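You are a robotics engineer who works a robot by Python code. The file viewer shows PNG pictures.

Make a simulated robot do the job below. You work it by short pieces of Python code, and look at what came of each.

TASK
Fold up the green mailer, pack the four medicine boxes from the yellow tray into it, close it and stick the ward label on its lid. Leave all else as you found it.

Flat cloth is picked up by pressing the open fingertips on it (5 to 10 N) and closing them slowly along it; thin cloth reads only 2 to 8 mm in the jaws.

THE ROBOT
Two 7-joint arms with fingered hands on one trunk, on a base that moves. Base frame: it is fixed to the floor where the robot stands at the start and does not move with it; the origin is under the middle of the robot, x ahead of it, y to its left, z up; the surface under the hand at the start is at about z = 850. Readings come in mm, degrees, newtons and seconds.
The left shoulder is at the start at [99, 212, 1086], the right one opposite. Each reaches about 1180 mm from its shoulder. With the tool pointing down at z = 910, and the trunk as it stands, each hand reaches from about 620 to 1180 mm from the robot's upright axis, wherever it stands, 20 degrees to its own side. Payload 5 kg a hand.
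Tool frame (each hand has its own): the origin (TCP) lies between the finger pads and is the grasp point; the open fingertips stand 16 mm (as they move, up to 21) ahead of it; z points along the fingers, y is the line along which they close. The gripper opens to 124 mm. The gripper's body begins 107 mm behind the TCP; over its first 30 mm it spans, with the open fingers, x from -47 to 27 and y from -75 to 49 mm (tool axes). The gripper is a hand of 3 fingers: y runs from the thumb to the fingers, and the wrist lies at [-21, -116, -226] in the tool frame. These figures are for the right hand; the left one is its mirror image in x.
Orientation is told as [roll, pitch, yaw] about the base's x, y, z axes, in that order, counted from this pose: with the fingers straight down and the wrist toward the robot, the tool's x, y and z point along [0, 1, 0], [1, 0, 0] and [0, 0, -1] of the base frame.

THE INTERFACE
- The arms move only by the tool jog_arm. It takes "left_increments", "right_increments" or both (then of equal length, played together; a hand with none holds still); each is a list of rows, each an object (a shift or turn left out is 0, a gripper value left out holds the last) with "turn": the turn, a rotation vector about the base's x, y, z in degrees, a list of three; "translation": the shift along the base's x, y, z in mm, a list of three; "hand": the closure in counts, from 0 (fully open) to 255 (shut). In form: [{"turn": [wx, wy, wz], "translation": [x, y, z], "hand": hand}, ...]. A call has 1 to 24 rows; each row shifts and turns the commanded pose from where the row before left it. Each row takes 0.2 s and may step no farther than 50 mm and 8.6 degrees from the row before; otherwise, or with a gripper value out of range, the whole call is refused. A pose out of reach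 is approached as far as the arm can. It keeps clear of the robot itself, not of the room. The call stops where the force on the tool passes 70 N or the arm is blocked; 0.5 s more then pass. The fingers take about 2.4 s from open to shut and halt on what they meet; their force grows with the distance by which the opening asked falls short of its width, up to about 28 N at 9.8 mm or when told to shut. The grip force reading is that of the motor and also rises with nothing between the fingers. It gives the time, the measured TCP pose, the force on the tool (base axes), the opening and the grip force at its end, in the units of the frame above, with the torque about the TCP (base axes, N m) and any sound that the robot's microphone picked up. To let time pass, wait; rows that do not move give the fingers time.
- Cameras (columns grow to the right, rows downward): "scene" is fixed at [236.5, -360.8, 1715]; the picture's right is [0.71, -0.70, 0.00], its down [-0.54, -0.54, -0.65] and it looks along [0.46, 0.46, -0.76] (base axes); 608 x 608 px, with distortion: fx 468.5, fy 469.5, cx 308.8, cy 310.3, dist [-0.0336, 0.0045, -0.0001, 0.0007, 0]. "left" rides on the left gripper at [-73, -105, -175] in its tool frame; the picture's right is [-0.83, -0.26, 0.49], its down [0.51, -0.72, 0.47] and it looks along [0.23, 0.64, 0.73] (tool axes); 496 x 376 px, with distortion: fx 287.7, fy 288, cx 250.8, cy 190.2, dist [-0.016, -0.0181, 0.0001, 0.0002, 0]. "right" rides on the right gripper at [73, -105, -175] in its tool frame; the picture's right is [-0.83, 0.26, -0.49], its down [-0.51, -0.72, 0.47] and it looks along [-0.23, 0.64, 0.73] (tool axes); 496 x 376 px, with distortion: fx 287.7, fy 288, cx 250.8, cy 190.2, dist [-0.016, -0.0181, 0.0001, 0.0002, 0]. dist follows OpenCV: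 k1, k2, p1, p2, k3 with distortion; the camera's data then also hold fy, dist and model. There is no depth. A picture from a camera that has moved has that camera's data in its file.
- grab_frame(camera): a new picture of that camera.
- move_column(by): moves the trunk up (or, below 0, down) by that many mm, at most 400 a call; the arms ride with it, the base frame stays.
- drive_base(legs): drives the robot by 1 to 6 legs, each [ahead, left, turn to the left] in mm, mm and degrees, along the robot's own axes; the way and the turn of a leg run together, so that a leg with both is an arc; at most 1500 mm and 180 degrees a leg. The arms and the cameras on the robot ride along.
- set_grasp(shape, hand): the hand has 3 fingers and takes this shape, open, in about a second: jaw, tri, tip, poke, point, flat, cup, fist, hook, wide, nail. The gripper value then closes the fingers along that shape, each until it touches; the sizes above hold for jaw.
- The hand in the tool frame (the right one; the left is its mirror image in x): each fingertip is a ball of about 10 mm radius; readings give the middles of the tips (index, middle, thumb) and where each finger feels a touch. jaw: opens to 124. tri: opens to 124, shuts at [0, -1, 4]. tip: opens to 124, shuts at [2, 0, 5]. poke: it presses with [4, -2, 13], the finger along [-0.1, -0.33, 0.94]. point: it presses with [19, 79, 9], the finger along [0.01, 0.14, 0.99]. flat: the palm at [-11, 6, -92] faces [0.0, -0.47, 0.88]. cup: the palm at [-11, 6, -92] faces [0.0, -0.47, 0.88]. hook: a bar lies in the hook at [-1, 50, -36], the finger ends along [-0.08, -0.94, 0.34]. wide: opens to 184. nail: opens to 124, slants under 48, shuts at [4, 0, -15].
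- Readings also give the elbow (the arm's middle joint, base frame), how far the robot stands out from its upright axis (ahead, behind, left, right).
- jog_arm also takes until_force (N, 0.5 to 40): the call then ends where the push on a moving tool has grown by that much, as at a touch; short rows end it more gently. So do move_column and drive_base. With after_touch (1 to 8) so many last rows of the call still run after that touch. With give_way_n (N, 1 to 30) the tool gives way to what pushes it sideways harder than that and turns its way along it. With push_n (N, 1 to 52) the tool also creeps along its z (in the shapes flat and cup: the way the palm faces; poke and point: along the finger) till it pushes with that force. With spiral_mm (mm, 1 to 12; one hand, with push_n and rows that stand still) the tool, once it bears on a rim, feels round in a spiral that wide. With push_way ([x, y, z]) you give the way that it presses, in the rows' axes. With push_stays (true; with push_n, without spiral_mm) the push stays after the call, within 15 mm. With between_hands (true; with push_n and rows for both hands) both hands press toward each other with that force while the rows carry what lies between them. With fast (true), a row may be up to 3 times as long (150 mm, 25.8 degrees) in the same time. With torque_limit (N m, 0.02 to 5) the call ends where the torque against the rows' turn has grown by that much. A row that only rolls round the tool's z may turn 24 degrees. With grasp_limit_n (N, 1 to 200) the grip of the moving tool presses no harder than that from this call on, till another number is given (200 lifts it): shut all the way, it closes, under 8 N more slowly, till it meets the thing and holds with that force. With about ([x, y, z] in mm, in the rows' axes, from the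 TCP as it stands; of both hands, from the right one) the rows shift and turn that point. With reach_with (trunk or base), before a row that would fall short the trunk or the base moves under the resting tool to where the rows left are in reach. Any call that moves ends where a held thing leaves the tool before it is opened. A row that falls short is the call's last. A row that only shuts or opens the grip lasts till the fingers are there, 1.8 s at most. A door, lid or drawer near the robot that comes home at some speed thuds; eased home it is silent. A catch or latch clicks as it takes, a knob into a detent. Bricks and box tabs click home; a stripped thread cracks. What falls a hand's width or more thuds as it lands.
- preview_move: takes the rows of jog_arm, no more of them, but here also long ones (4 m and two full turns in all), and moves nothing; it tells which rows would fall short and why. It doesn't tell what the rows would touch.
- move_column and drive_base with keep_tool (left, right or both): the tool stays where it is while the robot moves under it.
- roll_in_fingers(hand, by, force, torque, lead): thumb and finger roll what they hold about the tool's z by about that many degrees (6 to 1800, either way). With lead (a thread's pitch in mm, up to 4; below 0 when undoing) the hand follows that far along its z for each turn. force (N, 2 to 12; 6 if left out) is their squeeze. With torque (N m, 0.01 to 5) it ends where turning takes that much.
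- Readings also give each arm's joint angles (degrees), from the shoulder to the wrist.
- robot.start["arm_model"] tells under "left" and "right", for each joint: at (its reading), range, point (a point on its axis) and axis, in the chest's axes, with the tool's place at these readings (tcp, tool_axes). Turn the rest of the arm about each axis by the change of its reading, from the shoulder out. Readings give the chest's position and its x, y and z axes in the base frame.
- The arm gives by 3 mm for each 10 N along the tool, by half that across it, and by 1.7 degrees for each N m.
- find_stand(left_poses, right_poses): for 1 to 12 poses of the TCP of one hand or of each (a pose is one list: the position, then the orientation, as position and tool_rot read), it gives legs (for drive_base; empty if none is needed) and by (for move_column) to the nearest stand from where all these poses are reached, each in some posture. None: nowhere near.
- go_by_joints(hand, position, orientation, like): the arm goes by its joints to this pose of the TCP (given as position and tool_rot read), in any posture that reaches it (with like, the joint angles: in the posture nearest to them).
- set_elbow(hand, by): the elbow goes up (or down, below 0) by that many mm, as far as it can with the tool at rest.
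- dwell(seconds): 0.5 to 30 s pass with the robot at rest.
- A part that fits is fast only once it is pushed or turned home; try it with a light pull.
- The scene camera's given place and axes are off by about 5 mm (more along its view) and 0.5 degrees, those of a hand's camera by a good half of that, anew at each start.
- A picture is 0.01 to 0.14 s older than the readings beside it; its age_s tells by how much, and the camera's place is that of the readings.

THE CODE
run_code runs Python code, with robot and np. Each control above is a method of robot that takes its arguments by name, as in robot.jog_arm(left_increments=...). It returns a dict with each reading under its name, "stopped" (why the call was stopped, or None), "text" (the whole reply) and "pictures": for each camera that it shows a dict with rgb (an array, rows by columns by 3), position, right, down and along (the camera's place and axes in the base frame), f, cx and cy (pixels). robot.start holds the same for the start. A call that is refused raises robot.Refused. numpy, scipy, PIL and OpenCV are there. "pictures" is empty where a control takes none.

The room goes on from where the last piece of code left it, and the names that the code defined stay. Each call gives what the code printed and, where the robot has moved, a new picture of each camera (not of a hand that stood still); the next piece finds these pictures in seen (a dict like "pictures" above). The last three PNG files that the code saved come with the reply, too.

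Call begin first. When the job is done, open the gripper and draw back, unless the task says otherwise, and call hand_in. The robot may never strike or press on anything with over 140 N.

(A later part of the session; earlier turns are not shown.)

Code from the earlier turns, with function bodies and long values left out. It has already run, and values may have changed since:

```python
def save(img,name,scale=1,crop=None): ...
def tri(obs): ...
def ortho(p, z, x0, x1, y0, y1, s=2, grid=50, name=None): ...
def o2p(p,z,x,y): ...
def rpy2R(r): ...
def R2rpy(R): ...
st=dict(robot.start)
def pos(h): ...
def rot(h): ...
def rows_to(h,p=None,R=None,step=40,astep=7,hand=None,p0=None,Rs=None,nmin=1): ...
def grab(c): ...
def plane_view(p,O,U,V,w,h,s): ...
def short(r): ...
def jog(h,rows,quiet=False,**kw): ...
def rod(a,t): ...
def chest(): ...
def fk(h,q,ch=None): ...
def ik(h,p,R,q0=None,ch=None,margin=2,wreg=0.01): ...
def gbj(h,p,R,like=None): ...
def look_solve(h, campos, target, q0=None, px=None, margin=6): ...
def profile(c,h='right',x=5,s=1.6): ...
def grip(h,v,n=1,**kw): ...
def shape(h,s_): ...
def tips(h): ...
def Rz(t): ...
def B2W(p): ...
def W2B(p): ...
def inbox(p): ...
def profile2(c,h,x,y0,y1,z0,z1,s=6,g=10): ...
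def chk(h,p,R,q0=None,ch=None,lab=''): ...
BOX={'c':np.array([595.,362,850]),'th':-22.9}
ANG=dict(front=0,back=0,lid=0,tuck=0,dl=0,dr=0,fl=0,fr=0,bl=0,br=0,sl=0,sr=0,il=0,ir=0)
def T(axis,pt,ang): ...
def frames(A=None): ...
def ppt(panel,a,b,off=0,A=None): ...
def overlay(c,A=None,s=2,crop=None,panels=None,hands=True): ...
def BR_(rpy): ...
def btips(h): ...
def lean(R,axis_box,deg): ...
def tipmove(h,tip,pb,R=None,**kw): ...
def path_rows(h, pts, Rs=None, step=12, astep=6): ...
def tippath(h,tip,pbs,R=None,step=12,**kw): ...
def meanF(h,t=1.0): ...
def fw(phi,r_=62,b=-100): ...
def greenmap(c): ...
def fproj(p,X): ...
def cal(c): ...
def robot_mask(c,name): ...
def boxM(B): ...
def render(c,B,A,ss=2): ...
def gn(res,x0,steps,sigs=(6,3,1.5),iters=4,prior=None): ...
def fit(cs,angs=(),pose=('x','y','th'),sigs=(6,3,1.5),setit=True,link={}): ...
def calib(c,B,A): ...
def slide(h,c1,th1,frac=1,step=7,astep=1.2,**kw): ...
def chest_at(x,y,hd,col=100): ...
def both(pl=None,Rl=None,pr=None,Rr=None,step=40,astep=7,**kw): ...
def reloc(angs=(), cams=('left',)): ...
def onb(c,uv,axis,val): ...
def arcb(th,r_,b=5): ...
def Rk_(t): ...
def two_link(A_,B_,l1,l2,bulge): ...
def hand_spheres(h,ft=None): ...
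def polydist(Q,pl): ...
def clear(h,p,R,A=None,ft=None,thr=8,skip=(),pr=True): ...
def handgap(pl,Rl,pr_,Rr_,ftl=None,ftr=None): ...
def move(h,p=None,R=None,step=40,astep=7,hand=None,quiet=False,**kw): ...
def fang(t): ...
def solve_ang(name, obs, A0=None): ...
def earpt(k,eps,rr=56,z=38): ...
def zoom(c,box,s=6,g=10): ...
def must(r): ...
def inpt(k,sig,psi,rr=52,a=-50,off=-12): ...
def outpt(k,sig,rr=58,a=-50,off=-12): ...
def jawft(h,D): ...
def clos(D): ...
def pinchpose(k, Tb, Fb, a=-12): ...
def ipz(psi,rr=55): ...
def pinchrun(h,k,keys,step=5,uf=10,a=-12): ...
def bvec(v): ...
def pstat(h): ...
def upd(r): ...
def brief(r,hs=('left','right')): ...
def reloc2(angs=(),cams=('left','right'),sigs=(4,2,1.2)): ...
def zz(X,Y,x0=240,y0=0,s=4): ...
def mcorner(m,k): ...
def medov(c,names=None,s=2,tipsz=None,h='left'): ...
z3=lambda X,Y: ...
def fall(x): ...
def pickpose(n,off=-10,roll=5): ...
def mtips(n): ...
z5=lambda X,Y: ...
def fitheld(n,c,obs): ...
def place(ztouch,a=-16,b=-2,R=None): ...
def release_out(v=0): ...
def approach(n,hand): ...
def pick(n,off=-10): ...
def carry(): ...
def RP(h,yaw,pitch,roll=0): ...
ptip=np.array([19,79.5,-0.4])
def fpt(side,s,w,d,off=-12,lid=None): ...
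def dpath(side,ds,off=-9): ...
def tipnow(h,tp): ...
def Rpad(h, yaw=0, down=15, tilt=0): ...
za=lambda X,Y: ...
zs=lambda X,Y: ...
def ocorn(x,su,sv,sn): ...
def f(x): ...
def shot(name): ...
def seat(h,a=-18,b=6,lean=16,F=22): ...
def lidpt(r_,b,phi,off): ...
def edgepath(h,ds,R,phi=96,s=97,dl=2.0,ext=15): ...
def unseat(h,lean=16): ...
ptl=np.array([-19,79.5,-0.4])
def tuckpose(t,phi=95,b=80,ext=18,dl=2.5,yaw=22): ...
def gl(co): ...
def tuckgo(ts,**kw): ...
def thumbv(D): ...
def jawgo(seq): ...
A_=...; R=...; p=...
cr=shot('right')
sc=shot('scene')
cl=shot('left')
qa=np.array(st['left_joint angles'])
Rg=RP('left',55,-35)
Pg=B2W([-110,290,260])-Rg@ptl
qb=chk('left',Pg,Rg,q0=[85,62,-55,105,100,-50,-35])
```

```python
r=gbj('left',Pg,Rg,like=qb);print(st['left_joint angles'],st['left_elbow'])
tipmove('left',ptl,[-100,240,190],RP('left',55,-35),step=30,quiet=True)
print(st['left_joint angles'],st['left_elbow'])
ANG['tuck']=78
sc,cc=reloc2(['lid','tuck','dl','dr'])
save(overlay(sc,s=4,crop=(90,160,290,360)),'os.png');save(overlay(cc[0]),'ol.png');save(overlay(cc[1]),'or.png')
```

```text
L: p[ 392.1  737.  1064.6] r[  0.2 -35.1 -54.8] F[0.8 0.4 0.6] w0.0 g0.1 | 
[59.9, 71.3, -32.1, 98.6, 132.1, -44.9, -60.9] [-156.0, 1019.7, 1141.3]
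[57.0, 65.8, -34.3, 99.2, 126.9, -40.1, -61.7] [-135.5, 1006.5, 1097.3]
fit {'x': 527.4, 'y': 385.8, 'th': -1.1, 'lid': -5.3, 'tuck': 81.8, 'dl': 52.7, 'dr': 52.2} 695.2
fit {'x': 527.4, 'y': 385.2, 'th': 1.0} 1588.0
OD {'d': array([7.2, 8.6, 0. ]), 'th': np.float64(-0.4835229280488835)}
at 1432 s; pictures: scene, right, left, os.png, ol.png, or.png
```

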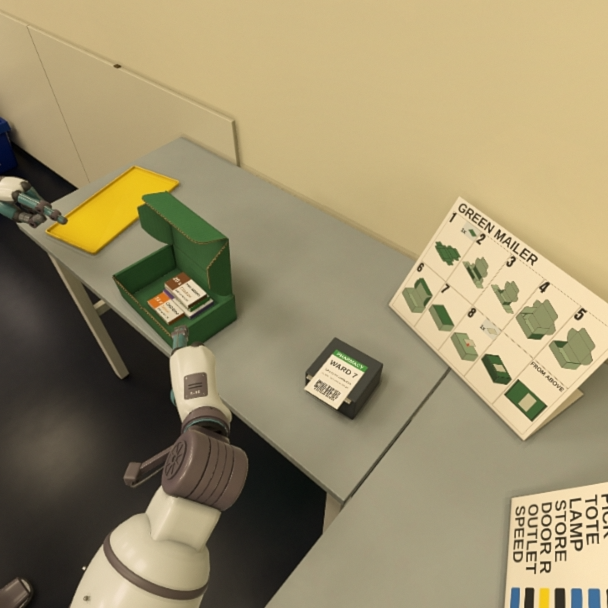

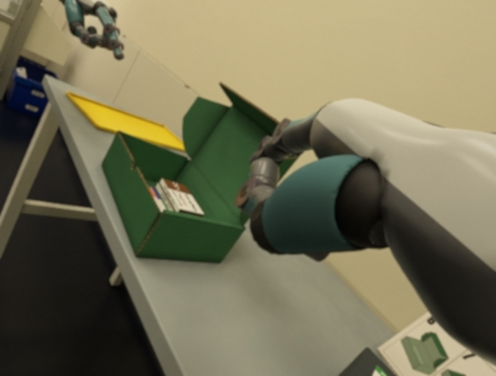

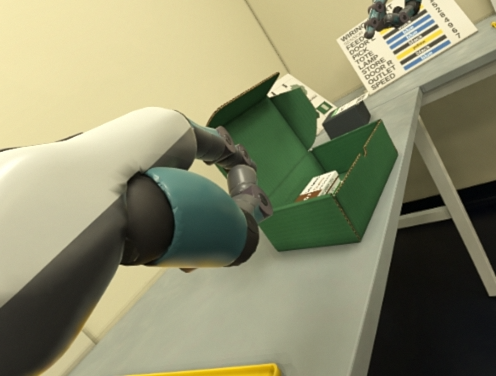

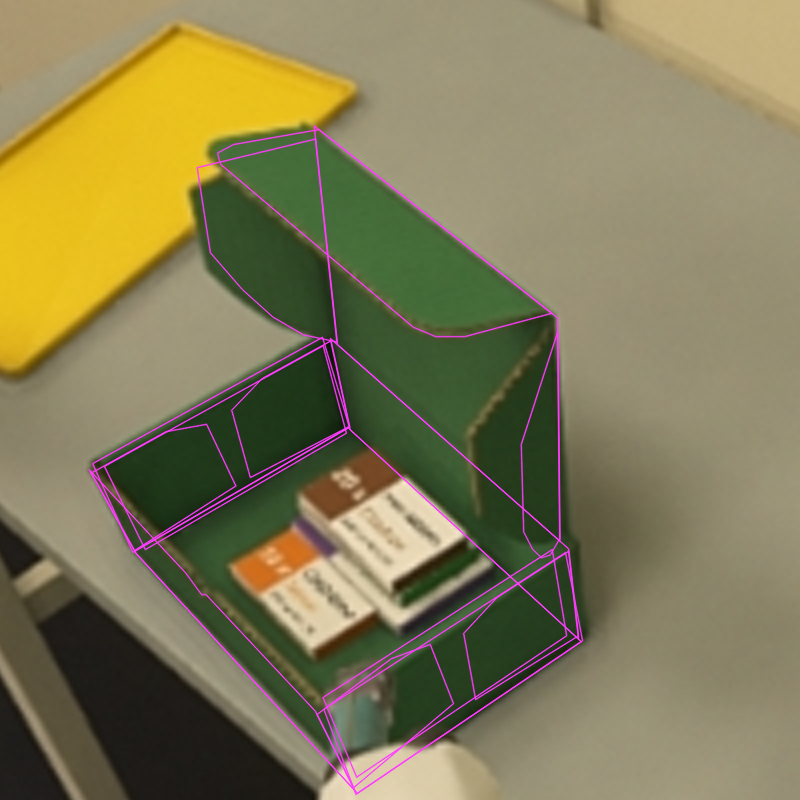

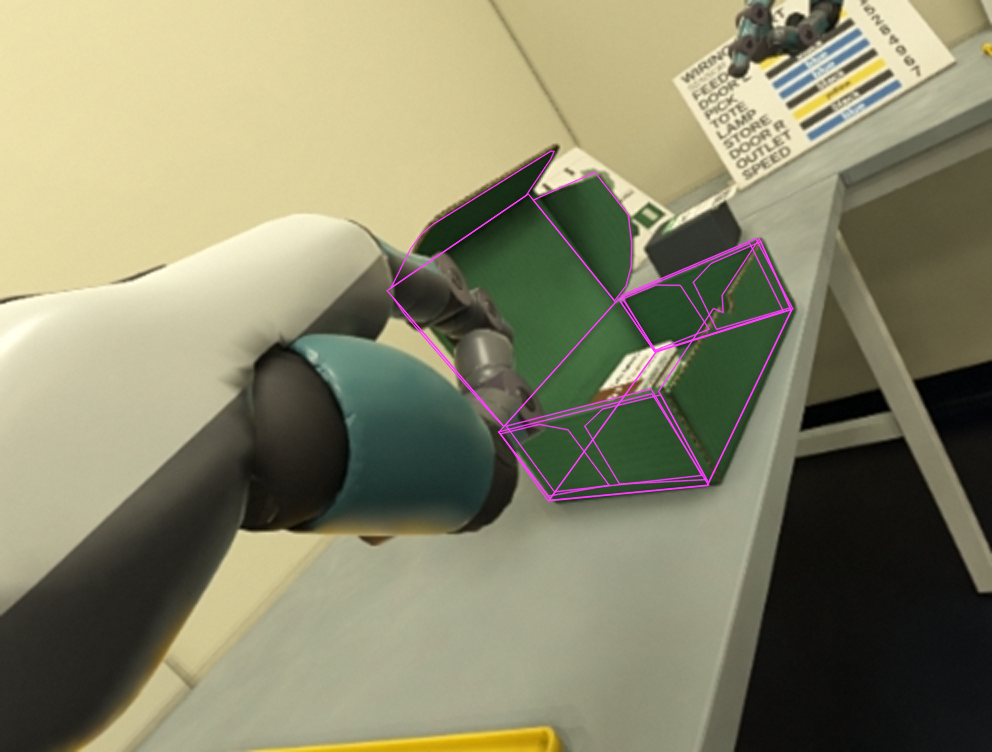

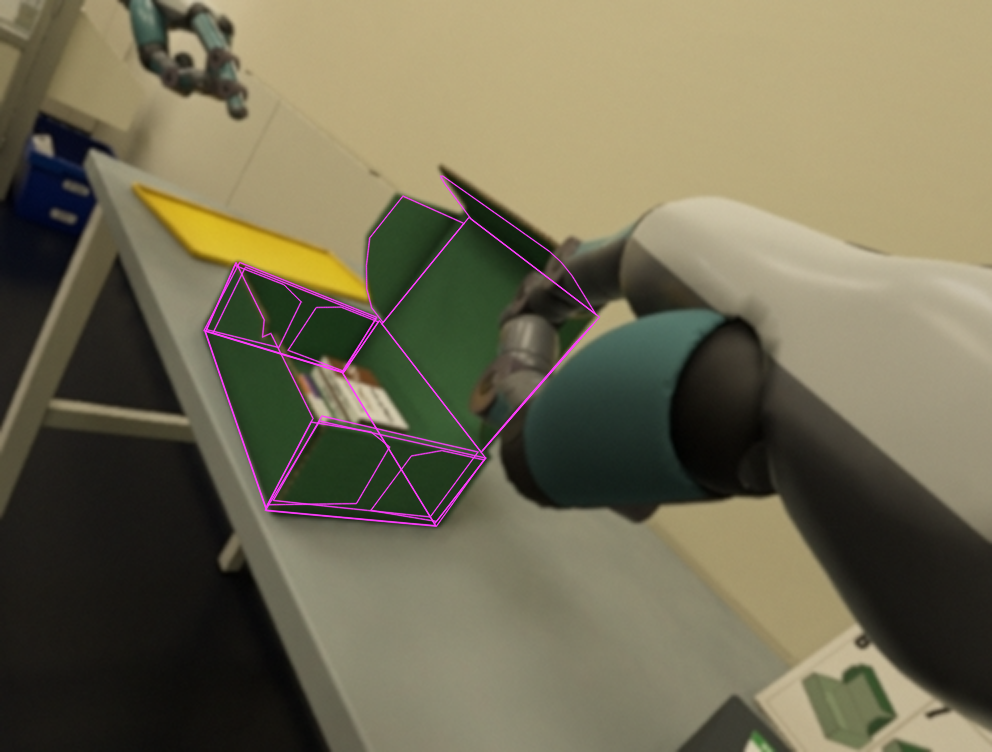

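```python
ANG.update(dl=74,dr=74,tuck=79,lid=-4);BOX['c'][:2]=[527,385.8];BOX['th']=0.0
RcL=RP('left',55,-35);RcR=RP('right',55,-35)
def cpt(side,phi,d,s=110,w=27,off=-10.5): return fpt(side,s,w,d,off,180-ANG['back']-phi)
ql=st['left_joint angles'];qr=st['right_joint angles']
for phi,d in ((97,65),(97,97),(75,97),(50,97),(35,97),(27,97)):
    A_={'lid':180-ANG['back']-phi,'dl':d,'dr':d}
    pl_,pr_=cpt('l',phi,d),cpt('r',phi,d);print(phi,d,pl_)
    ql=chk('left',B2W(pl_)-RcL@ptl,RcL,q0=ql);qr=chk('right',B2W(pr_)-RcR@ptip,RcR,q0=qr)
    clear('left',B2W(pl_)-RcL@ptl,RcL,A=A_,thr=14)
    print('  tuck tip',ppt('tuck',381,0,0,A_))
```

```text
97 65 [ 77.3 135.9 190. ]
 left [582.7 585.8 994. ] [ -0. -35. -55.] q [ 79.  43. -46.  75. 114. -45. -58.] err 0.0 0.0 elb [  44.  887. 1066.] wr [ 472.  782. 1112.]
 right [582.7 185.8 994. ] [  0. -35.  55.] q [ 65.  29. -15.  80.  85. -60. -48.] err 0.0 0.0 elb [ 58. -66. 963.] wr [ 471.  -10. 1112.]
left [ 56. 200. 144.] {'dl:indexT': -1}
  tuck tip [ 34.5   0.  252.8]
97 97 [ 69.3 122.1 191. ]
 left [574.7 572.  995. ] [ -0. -35. -55.] q [ 78.  43. -47.  77. 113. -43. -55.] err 0.0 0.0 elb [  40.  889. 1066.] wr [ 464.  768. 1113.]
 right [574.7 199.6 995. ] [  0. -35.  55.] q [ 64.  29. -15.  82.  84. -59. -46.] err 0.0 0.0 elb [ 54. -65. 958.] wr [ 463.    4. 1113.]
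left [ 48. 186. 145.] {'dl:indexT': -1}
  tuck tip [ 34.5   0.  252.8]
75 97 [ 28.2 122.1 177.3]
 left [533.5 572.  981.4] [ -0. -35. -55.] q [ 74.  47. -47.  85. 113. -40. -53.] err 0.0 0.0 elb [   6.  915. 1060.] wr [ 422.  768. 1100.]
 right [533.5 199.6 981.4] [  0. -35.  55.] q [ 58.  31. -14.  90.  84. -58. -43.] err 0.0 0.0 elb [ 19. -81. 938.] wr [ 422.    4. 1100.]
left [  7. 186. 131.] {'dl:indexT': -1}
  tuck tip [-27.3   0.  221.6]
50 97 [ -8.4 122.1 144.6]
 left [496.9 572.  948.6] [ -0. -35. -55.] q [ 69.  50. -46.  90. 114. -37. -55.] err 0.0 0.0 elb [ -26.  931. 1048.] wr [ 386.  768. 1067.]
 right [496.9 199.6 948.6] [  0. -35.  55.] q [ 52.  32. -13.  94.  84. -56. -44.] err 0.0 0.0 elb [-20. -92. 917.] wr [ 386.    4. 1067.]
left [-30. 186.  99.] {'dl:indexT': -1}
  tuck tip [-77.4   0.  161.3]
35 97 [-22.4 122.1 118.4]
 left [482.9 572.  922.5] [ -0. -35. -55.] q [ 66.  50. -46.  91. 114. -35. -57.] err 0.0 0.0 elb [ -39.  933. 1037.] wr [ 372.  768. 1041.]
 right [482.9 199.6 922.5] [  0. -35.  55.] q [ 49.  32. -12.  95.  84. -55. -46.] err 0.0 0.0 elb [-39. -92. 906.] wr [ 372.    4. 1041.]
left [-44. 186.  73.] {'dl:indexT': -1}
  tuck tip [-93.4   0.  116.7]
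27 97 [-27.  122.1 103.3]
 left [478.4 572.  907.3] [ -0. -35. -55.] q [ 65.  50. -45.  91. 115. -35. -59.] err 0.0 0.0 elb [ -44.  931. 1030.] wr [ 367.  768. 1026.]
 right [478.4 199.6 907.3] [  0. -35.  55.] q [ 48.  32. -12.  95.  84. -54. -47.] err 0.0 0.0 elb [-47. -91. 900.] wr [ 367.    4. 1026.]
left [-49. 186.  57.] {'dl:indexT': -1, 'sl:indexT': 10, 'il:indexT': 11}
  tuck tip [-97.    0.   91.7]
at 1432 s; pictures: none, as the robot has not moved
```

```python
def two(pl_,pr_,Rl=None,Rr=None,step=6,astep=5,**kw):
    Rl=RcL if Rl is None else Rl;Rr=RcR if Rr is None else Rr
    PL=B2W(pl_)-Rl@ptl;PR=B2W(pr_)-Rr@ptip
    a=rows_to('left',PL,Rl,step,astep);b=rows_to('right',PR,Rr,step,astep);n=max(len(a),len(b))
    a=rows_to('left',PL,Rl,step,astep,nmin=n);b=rows_to('right',PR,Rr,step,astep,nmin=n)
    for i in range(0,n,24):
        r=upd(robot.jog_arm(left_increments=a[i:i+24],right_increments=b[i:i+24],**kw))
        if r['stopped'] or short(r): brief(r);raise RuntimeError('stopped')
    return r
def touchb(h):
    t=st.get(h+'_touch')
    if not t or t[0] is None: return None
    return W2B(pos(h)+rot(h)@np.array(t[0])).round(1)
def stat2(lab=''):
    r=upd(robot.dwell(seconds=.6));Rb=Rz(BOX['th'])
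    print(lab,'L F',np.array(r['left_mean force'])@Rb,'tip',btips('left')[0].round(1),'touch',touchb('left'),'| R F',np.array(r['right_mean force'])@Rb,'tip',btips('right')[0].round(1),'touch',touchb('right'))
two([10,210,195],[10,-210,195],step=25)
two([70,155,191],[70,-155,191],step=15)
stat2('free')
for d in (70,80,89,97):
    two(cpt('l',97,d),cpt('r',97,d),step=3);stat2(d)
sc=shot('scene');cl=shot('left');cr=shot('right');A_={'dl':97,'dr':97}
save(overlay(sc,A_,s=4,crop=(90,160,290,360)),'os.png');save(overlay(cl,A_),'ol.png');save(overlay(cr,A_),'or.png')
```

```text
free L F [0.2 0.2 0.1] tip [ 69.4 155.  190.8] touch None | R F [-0.1  0.3  0.2] tip [  66.5 -156.6  192.5] touch None
70 L F [ 0.4  0.1 -0.3] tip [ 73.7 135.  189. ] touch None | R F [ 0.6 -0.4 -0.5] tip [  74.9 -136.7  186.8] touch [  76.2 -124.9  185.1]
80 L F [-0.1  1.3  0.2] tip [ 71.9 132.  190. ] touch [ 71.8 120.1 185.8] | R F [ 0.2 -1.5 -0.4] tip [  72.3 -132.1  189.1] touch [  72.8 -119.3  186.7]
89 L F [-0.2  2.5 -0.8] tip [ 69.2 128.2 189.7] touch [ 70.5 116.1 188.5] | R F [ 0.1 -2.4 -0. ] tip [  70.8 -127.9  189.9] touch [  71.8 -114.8  187.4]
97 L F [ 0.   3.7 -0.7] tip [ 69.9 124.5 188.7] touch [ 70.5 111.7 187.1] | R F [ 0.3 -3.3 -0.1] tip [  69.4 -125.4  189.5] touch [  69.2 -112.3  187.4]
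at 1445 s; pictures: scene, right, left, os.png, ol.png, or.png
```

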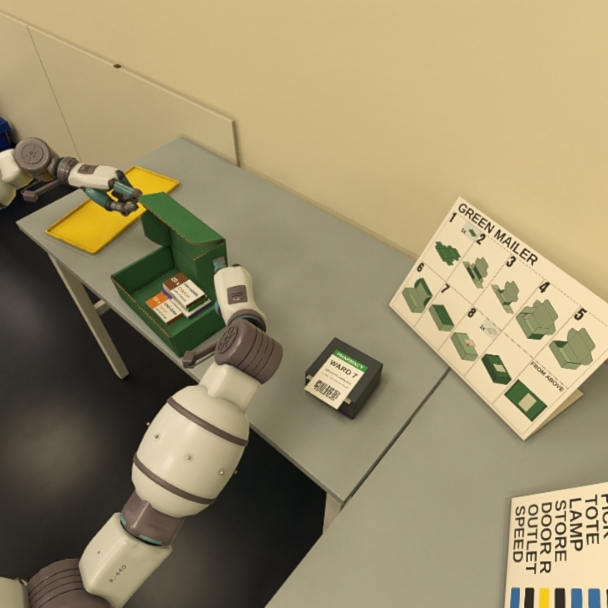

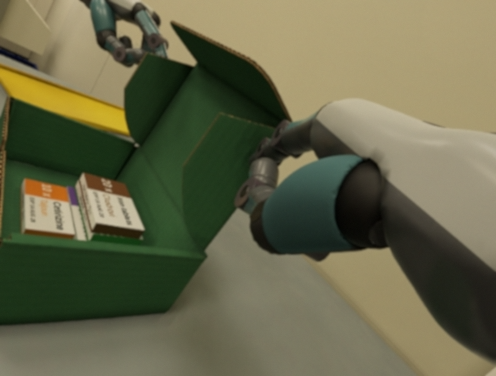

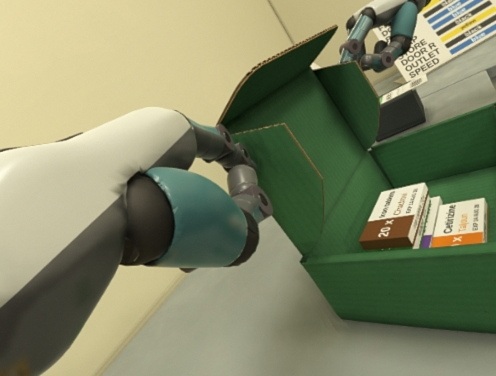

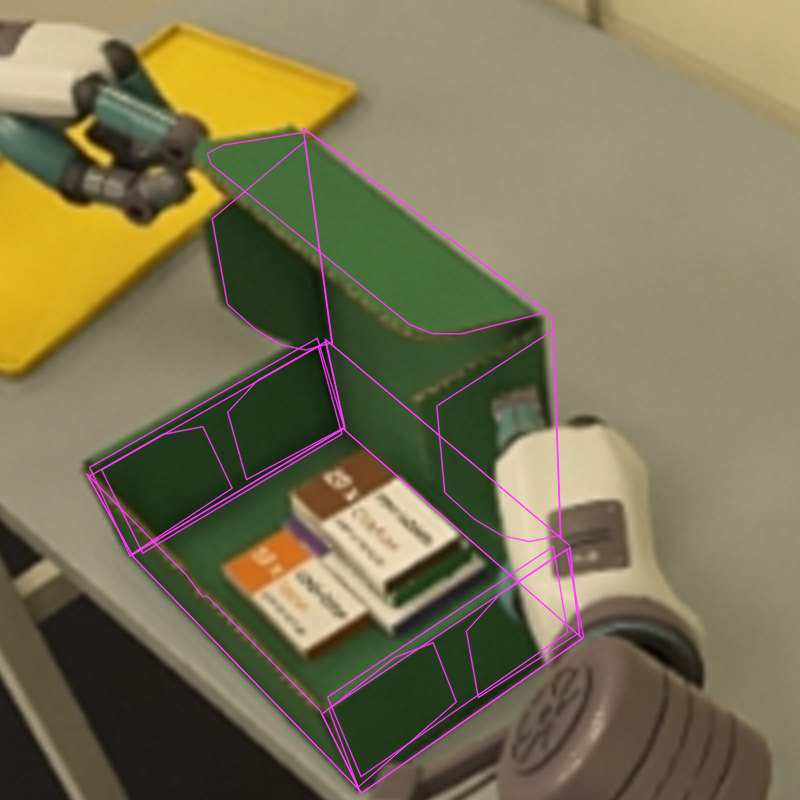

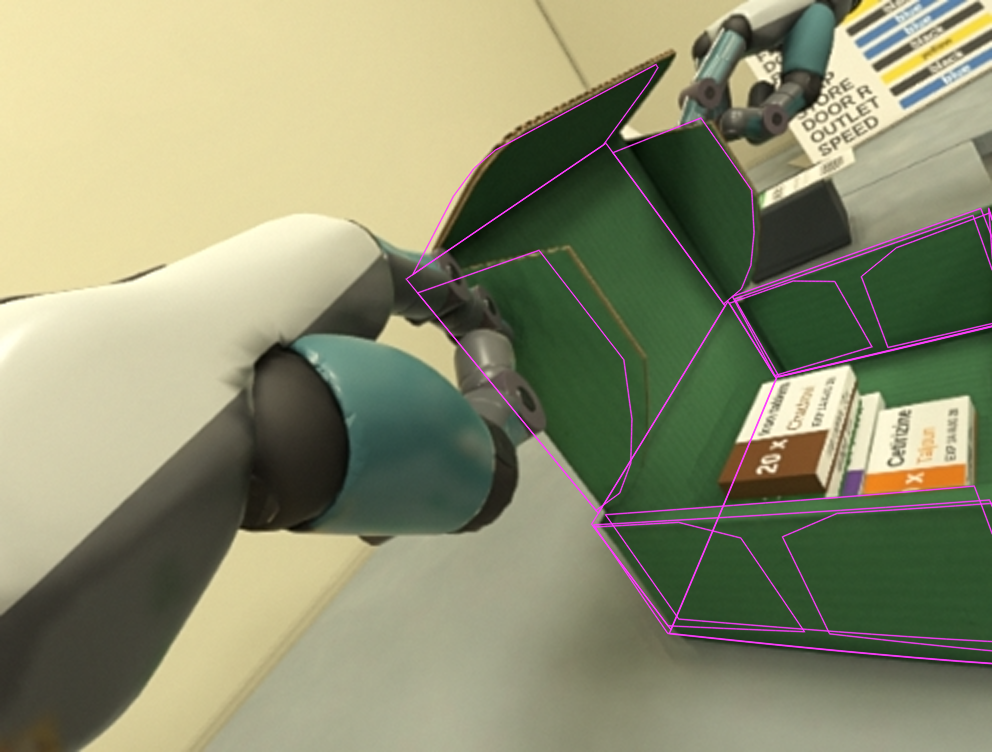

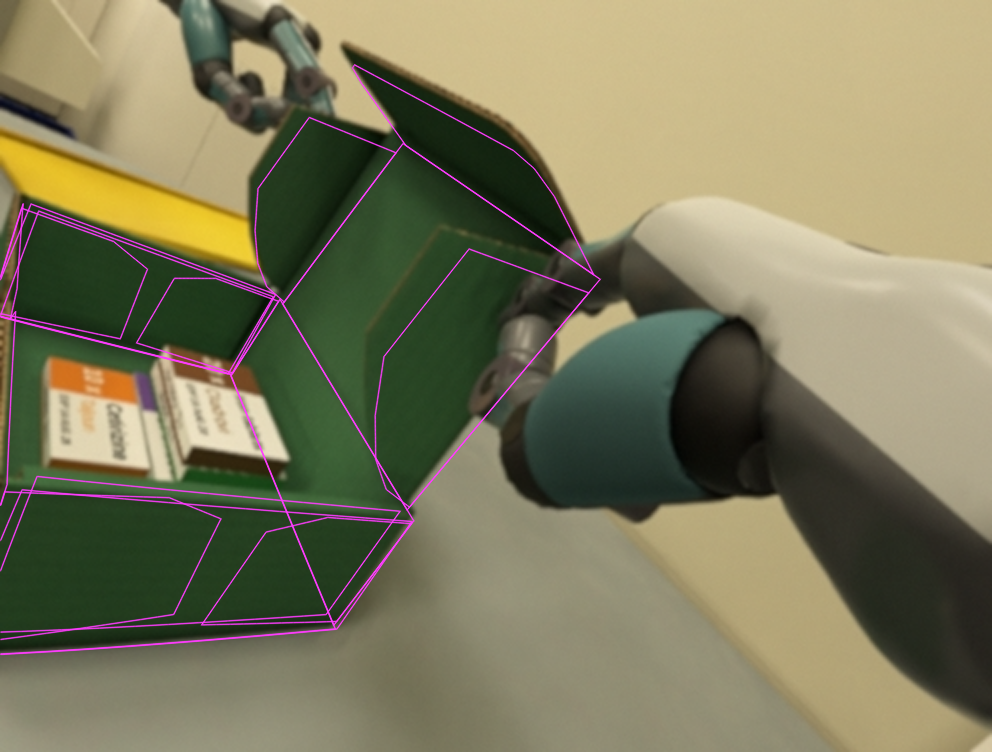

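```python
def closeC(phis,d=97,s0=110):
    for phi in phis:
        s_=np.interp(phi,[25,60,97],[s0-7,s0-5,s0])
        two(cpt('l',phi,d,s=s_),cpt('r',phi,d,s=s_),step=3)
closeC([90,83]);stat2(83);closeC([75]);stat2(75)
def look3(A_,crop=(90,170,290,370)):
    sc=shot('scene');cl=shot('left');cr=shot('right')
    save(overlay(sc,A_,s=4,crop=crop),'os.png');save(overlay(cl,A_),'ol.png');save(overlay(cr,A_),'or.png');return sc,cl,cr
sc,cl,cr=look3({'dl':100,'dr':100,'lid':180-ANG['back']-75})
```

```text
83 L F [ 0.3  1.3 -0. ] tip [ 41.2 123.6 179.5] touch [ 42.4 111.7 178. ] | R F [ 0.1 -1.4  0.6] tip [  42.6 -123.7  181.1] touch [  42.3 -110.4  179. ]
75 L F [0.2 1.3 0.1] tip [ 28.4 121.6 171.7] touch [ 27.8 109.1 171.5] | R F [-0.2 -0.7  0.1] tip [  28.2 -123.   171.9] touch [  27.8 -111.   169.8]
at 1451 s; pictures: scene, right, left, os.png, ol.png, or.png
```

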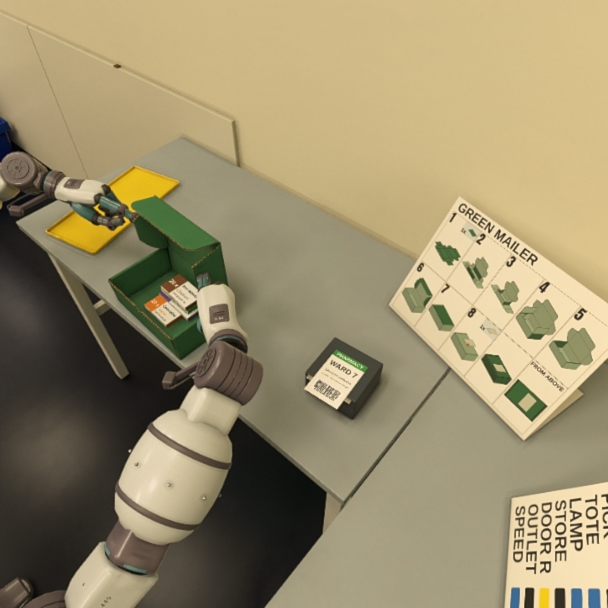

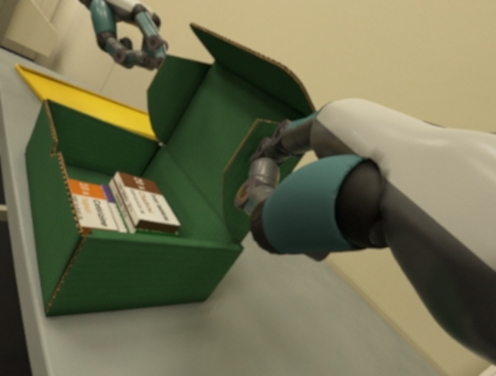

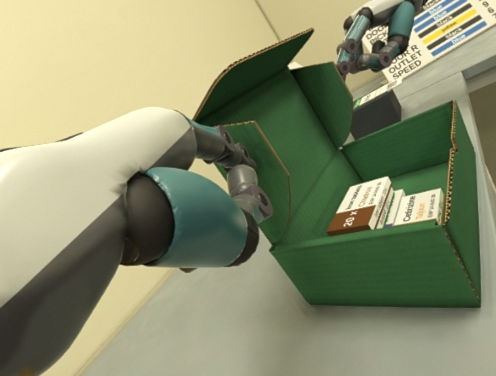

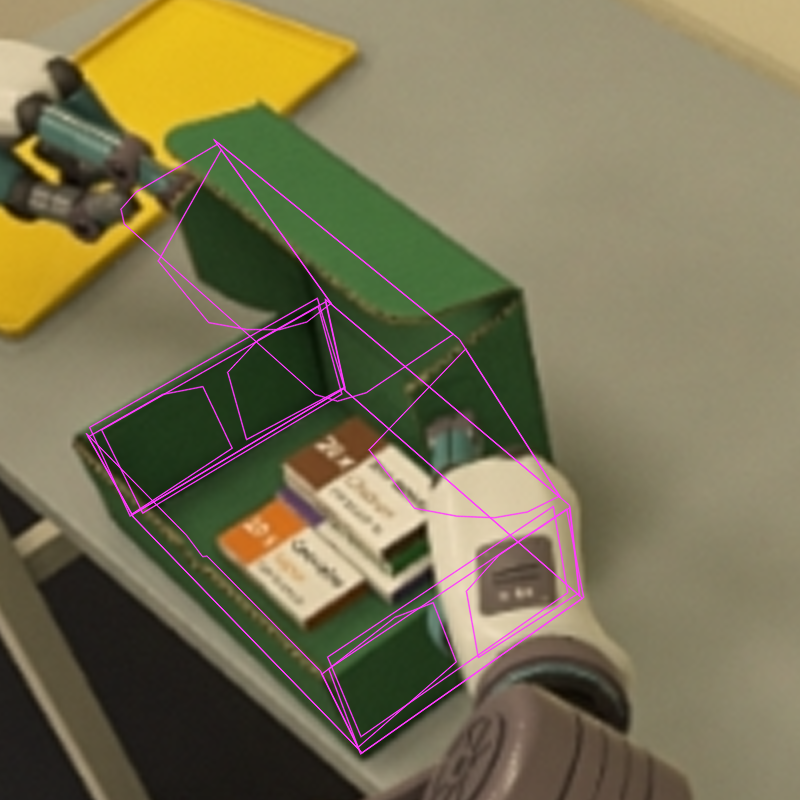

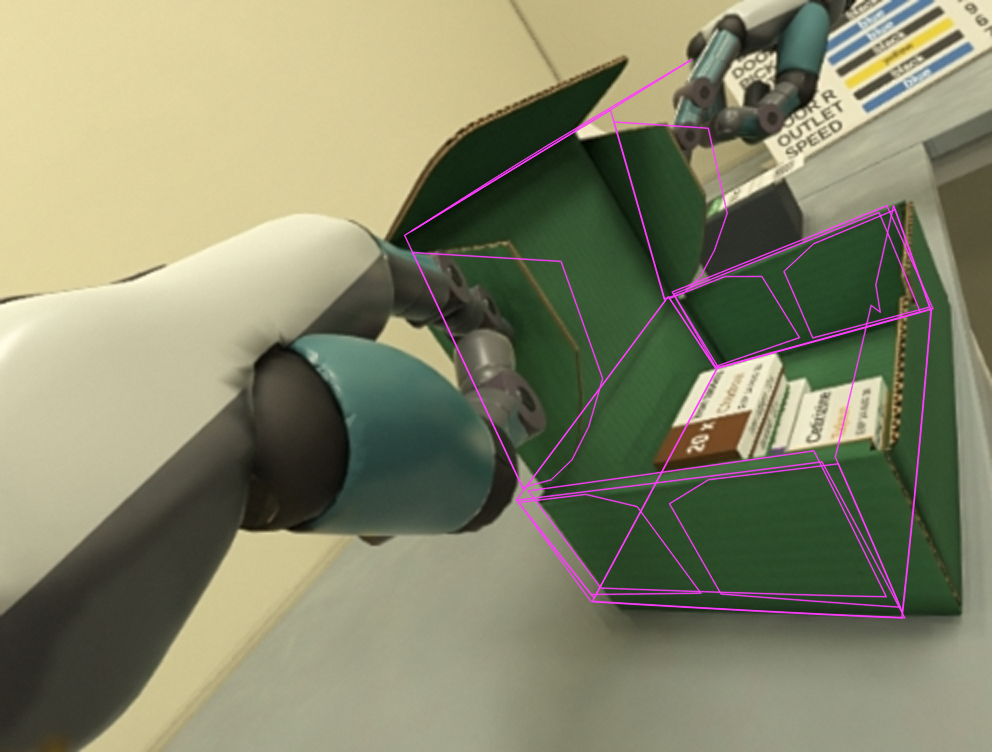

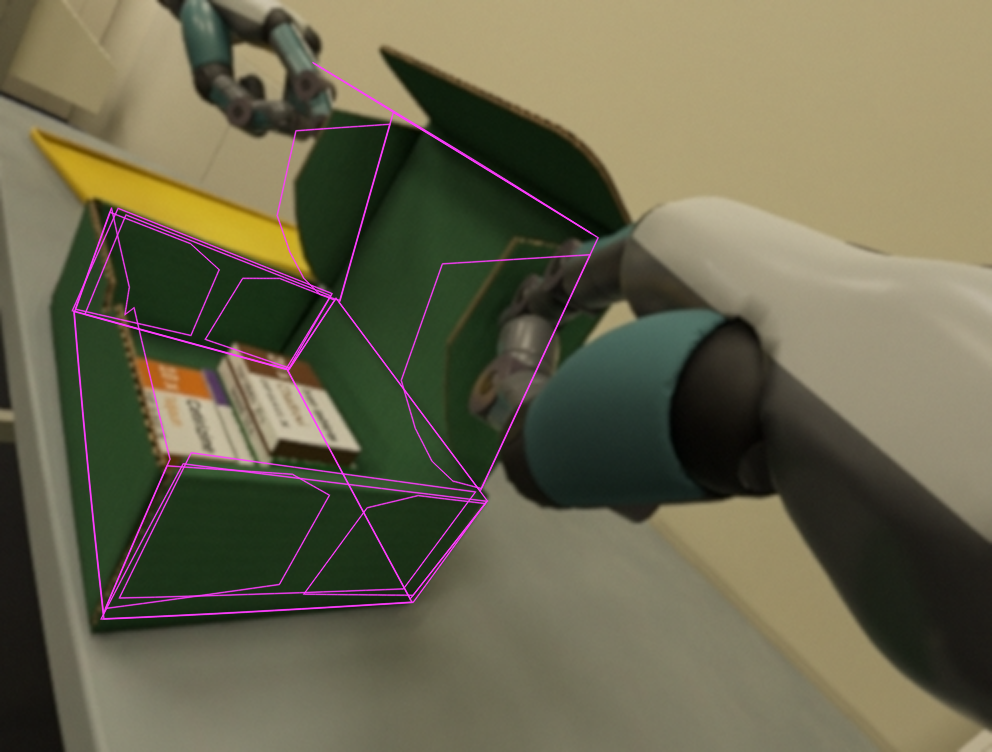

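```python
two(btips('left')[0]+[0,30,0],btips('right')[0]+[0,-30,0],step=6)
two([-70,210,170],[-70,-210,170],step=25)
ANG.update(lid=0,dl=77,dr=77);BOX['c'][:2]=[516,387];BOX['th']=1.5
cl=shot('left');cr=shot('right');fit([cl,cr],['lid'],sigs=(6,3,1.5))
RfL=RP('left',50,-28);RfR=RP('right',50,-28)
print(BOX,ANG['lid'])
two([-135,150,120],[-135,-150,120],RfL,RfR,step=25)
two([-115,95,45],[-115,-95,45],RfL,RfR,step=20)
print(handgap(pos('left'),rot('left'),pos('right'),rot('right')))
sc,cl,cr=look3({})
```

```text
fit {'x': 517.7, 'y': 385.2, 'th': 1.0, 'lid': -1.3} 956.0
{'c': array([517.7, 385.2, 850. ]), 'th': np.float64(0.9671771833168562), 'rx': 0, 'ry': 0} -1.3491566643484947
(169, 'indexT', 'indexT')
at 1458 s; pictures: scene, right, left, os.png, ol.png, or.png
```

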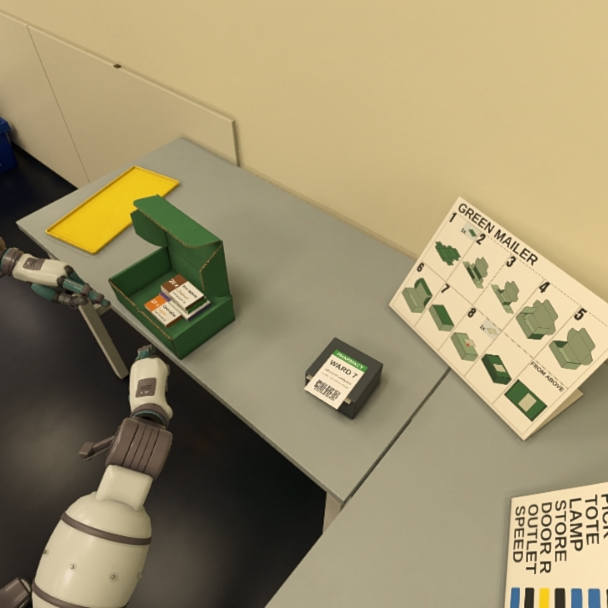

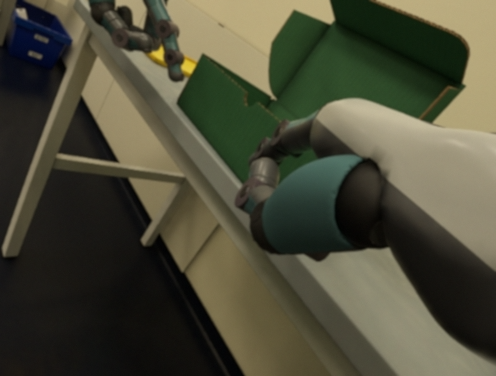

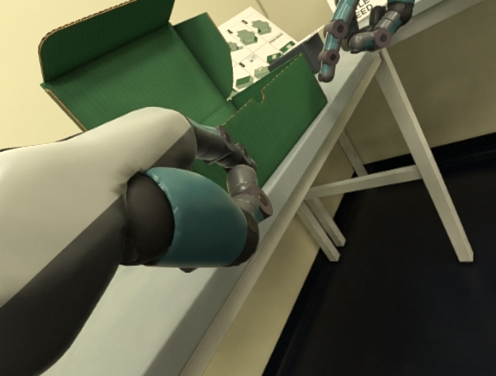

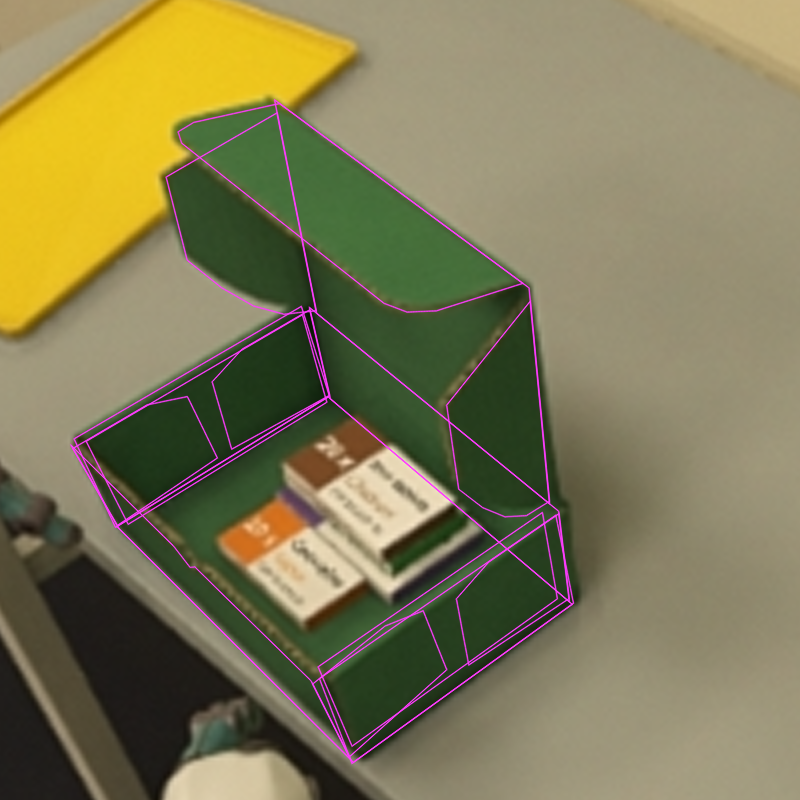

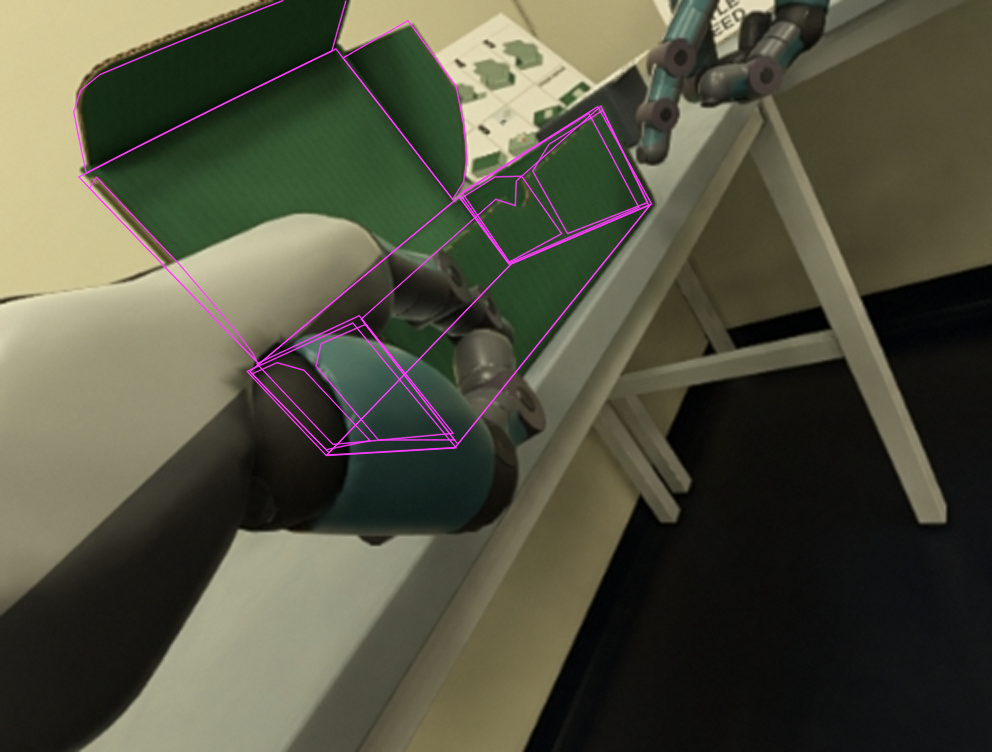

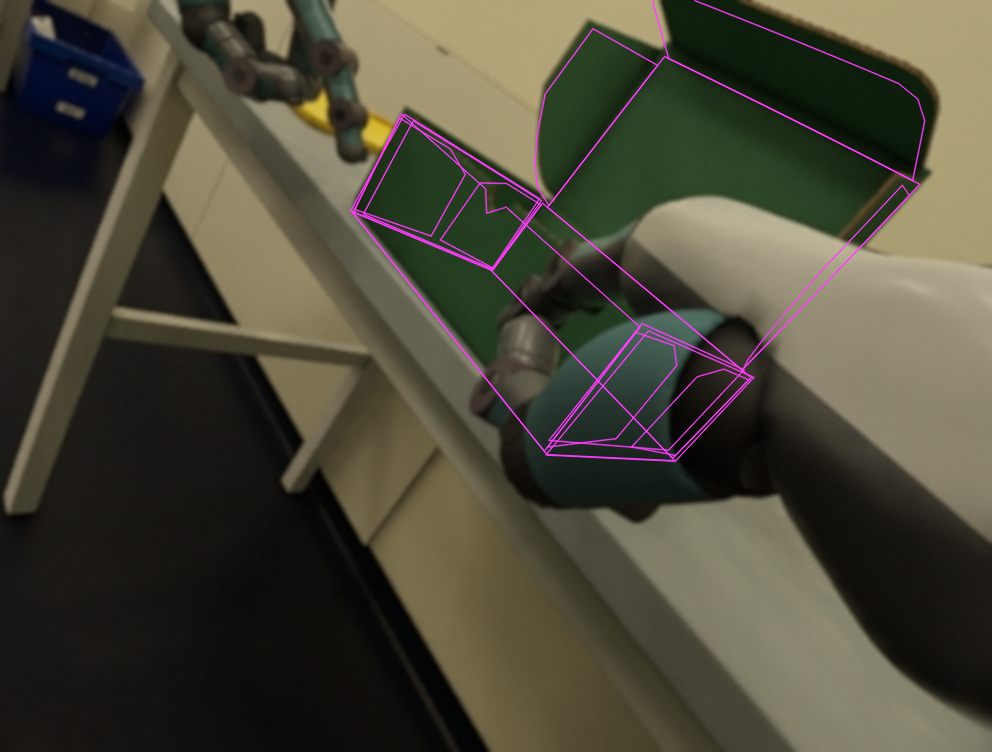

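```python
two([-100,95,45],[-100,-95,45],RfL,RfR,step=8)
two([-40,95,45],[-40,-95,45],RfL,RfR,step=4);stat2('pushed')
tl_,tr_=touchb('left'),touchb('right')
two([-60,100,50],[-60,-100,50],RfL,RfR,step=8)
BOX['c']=BOX['c']+bvec([55,0,0])
two([-140,210,170],[-140,-210,170],RcL,RcR,step=25)
sc,cc=reloc2(['lid'])
print(BOX)
save(overlay(sc,s=4,crop=(100,150,300,350)),'os.png');save(overlay(cc[0]),'ol.png');save(overlay(cc[1]),'or.png')
```

```text
pushed L F [0.1 0.2 0.2] tip [-38.6  95.6  44.2] touch None | R F [-0.2 -0.   0.3] tip [-40.1 -98.1  42.9] touch None
fit {'x': 571.9, 'y': 385.8, 'th': -0.6, 'lid': -2.3} 729.8
fit {'x': 572.5, 'y': 385.8, 'th': -1.0} 1513.8
OD {'d': array([6.7, 8.8, 0. ]), 'th': np.float64(-0.06284375700783562)}
{'c': array([571.9, 385.8, 850. ]), 'th': np.float64(-0.5648551613747884), 'rx': 0, 'ry': 0}
at 1466 s; pictures: scene, right, left, os.png, ol.png, or.png
```

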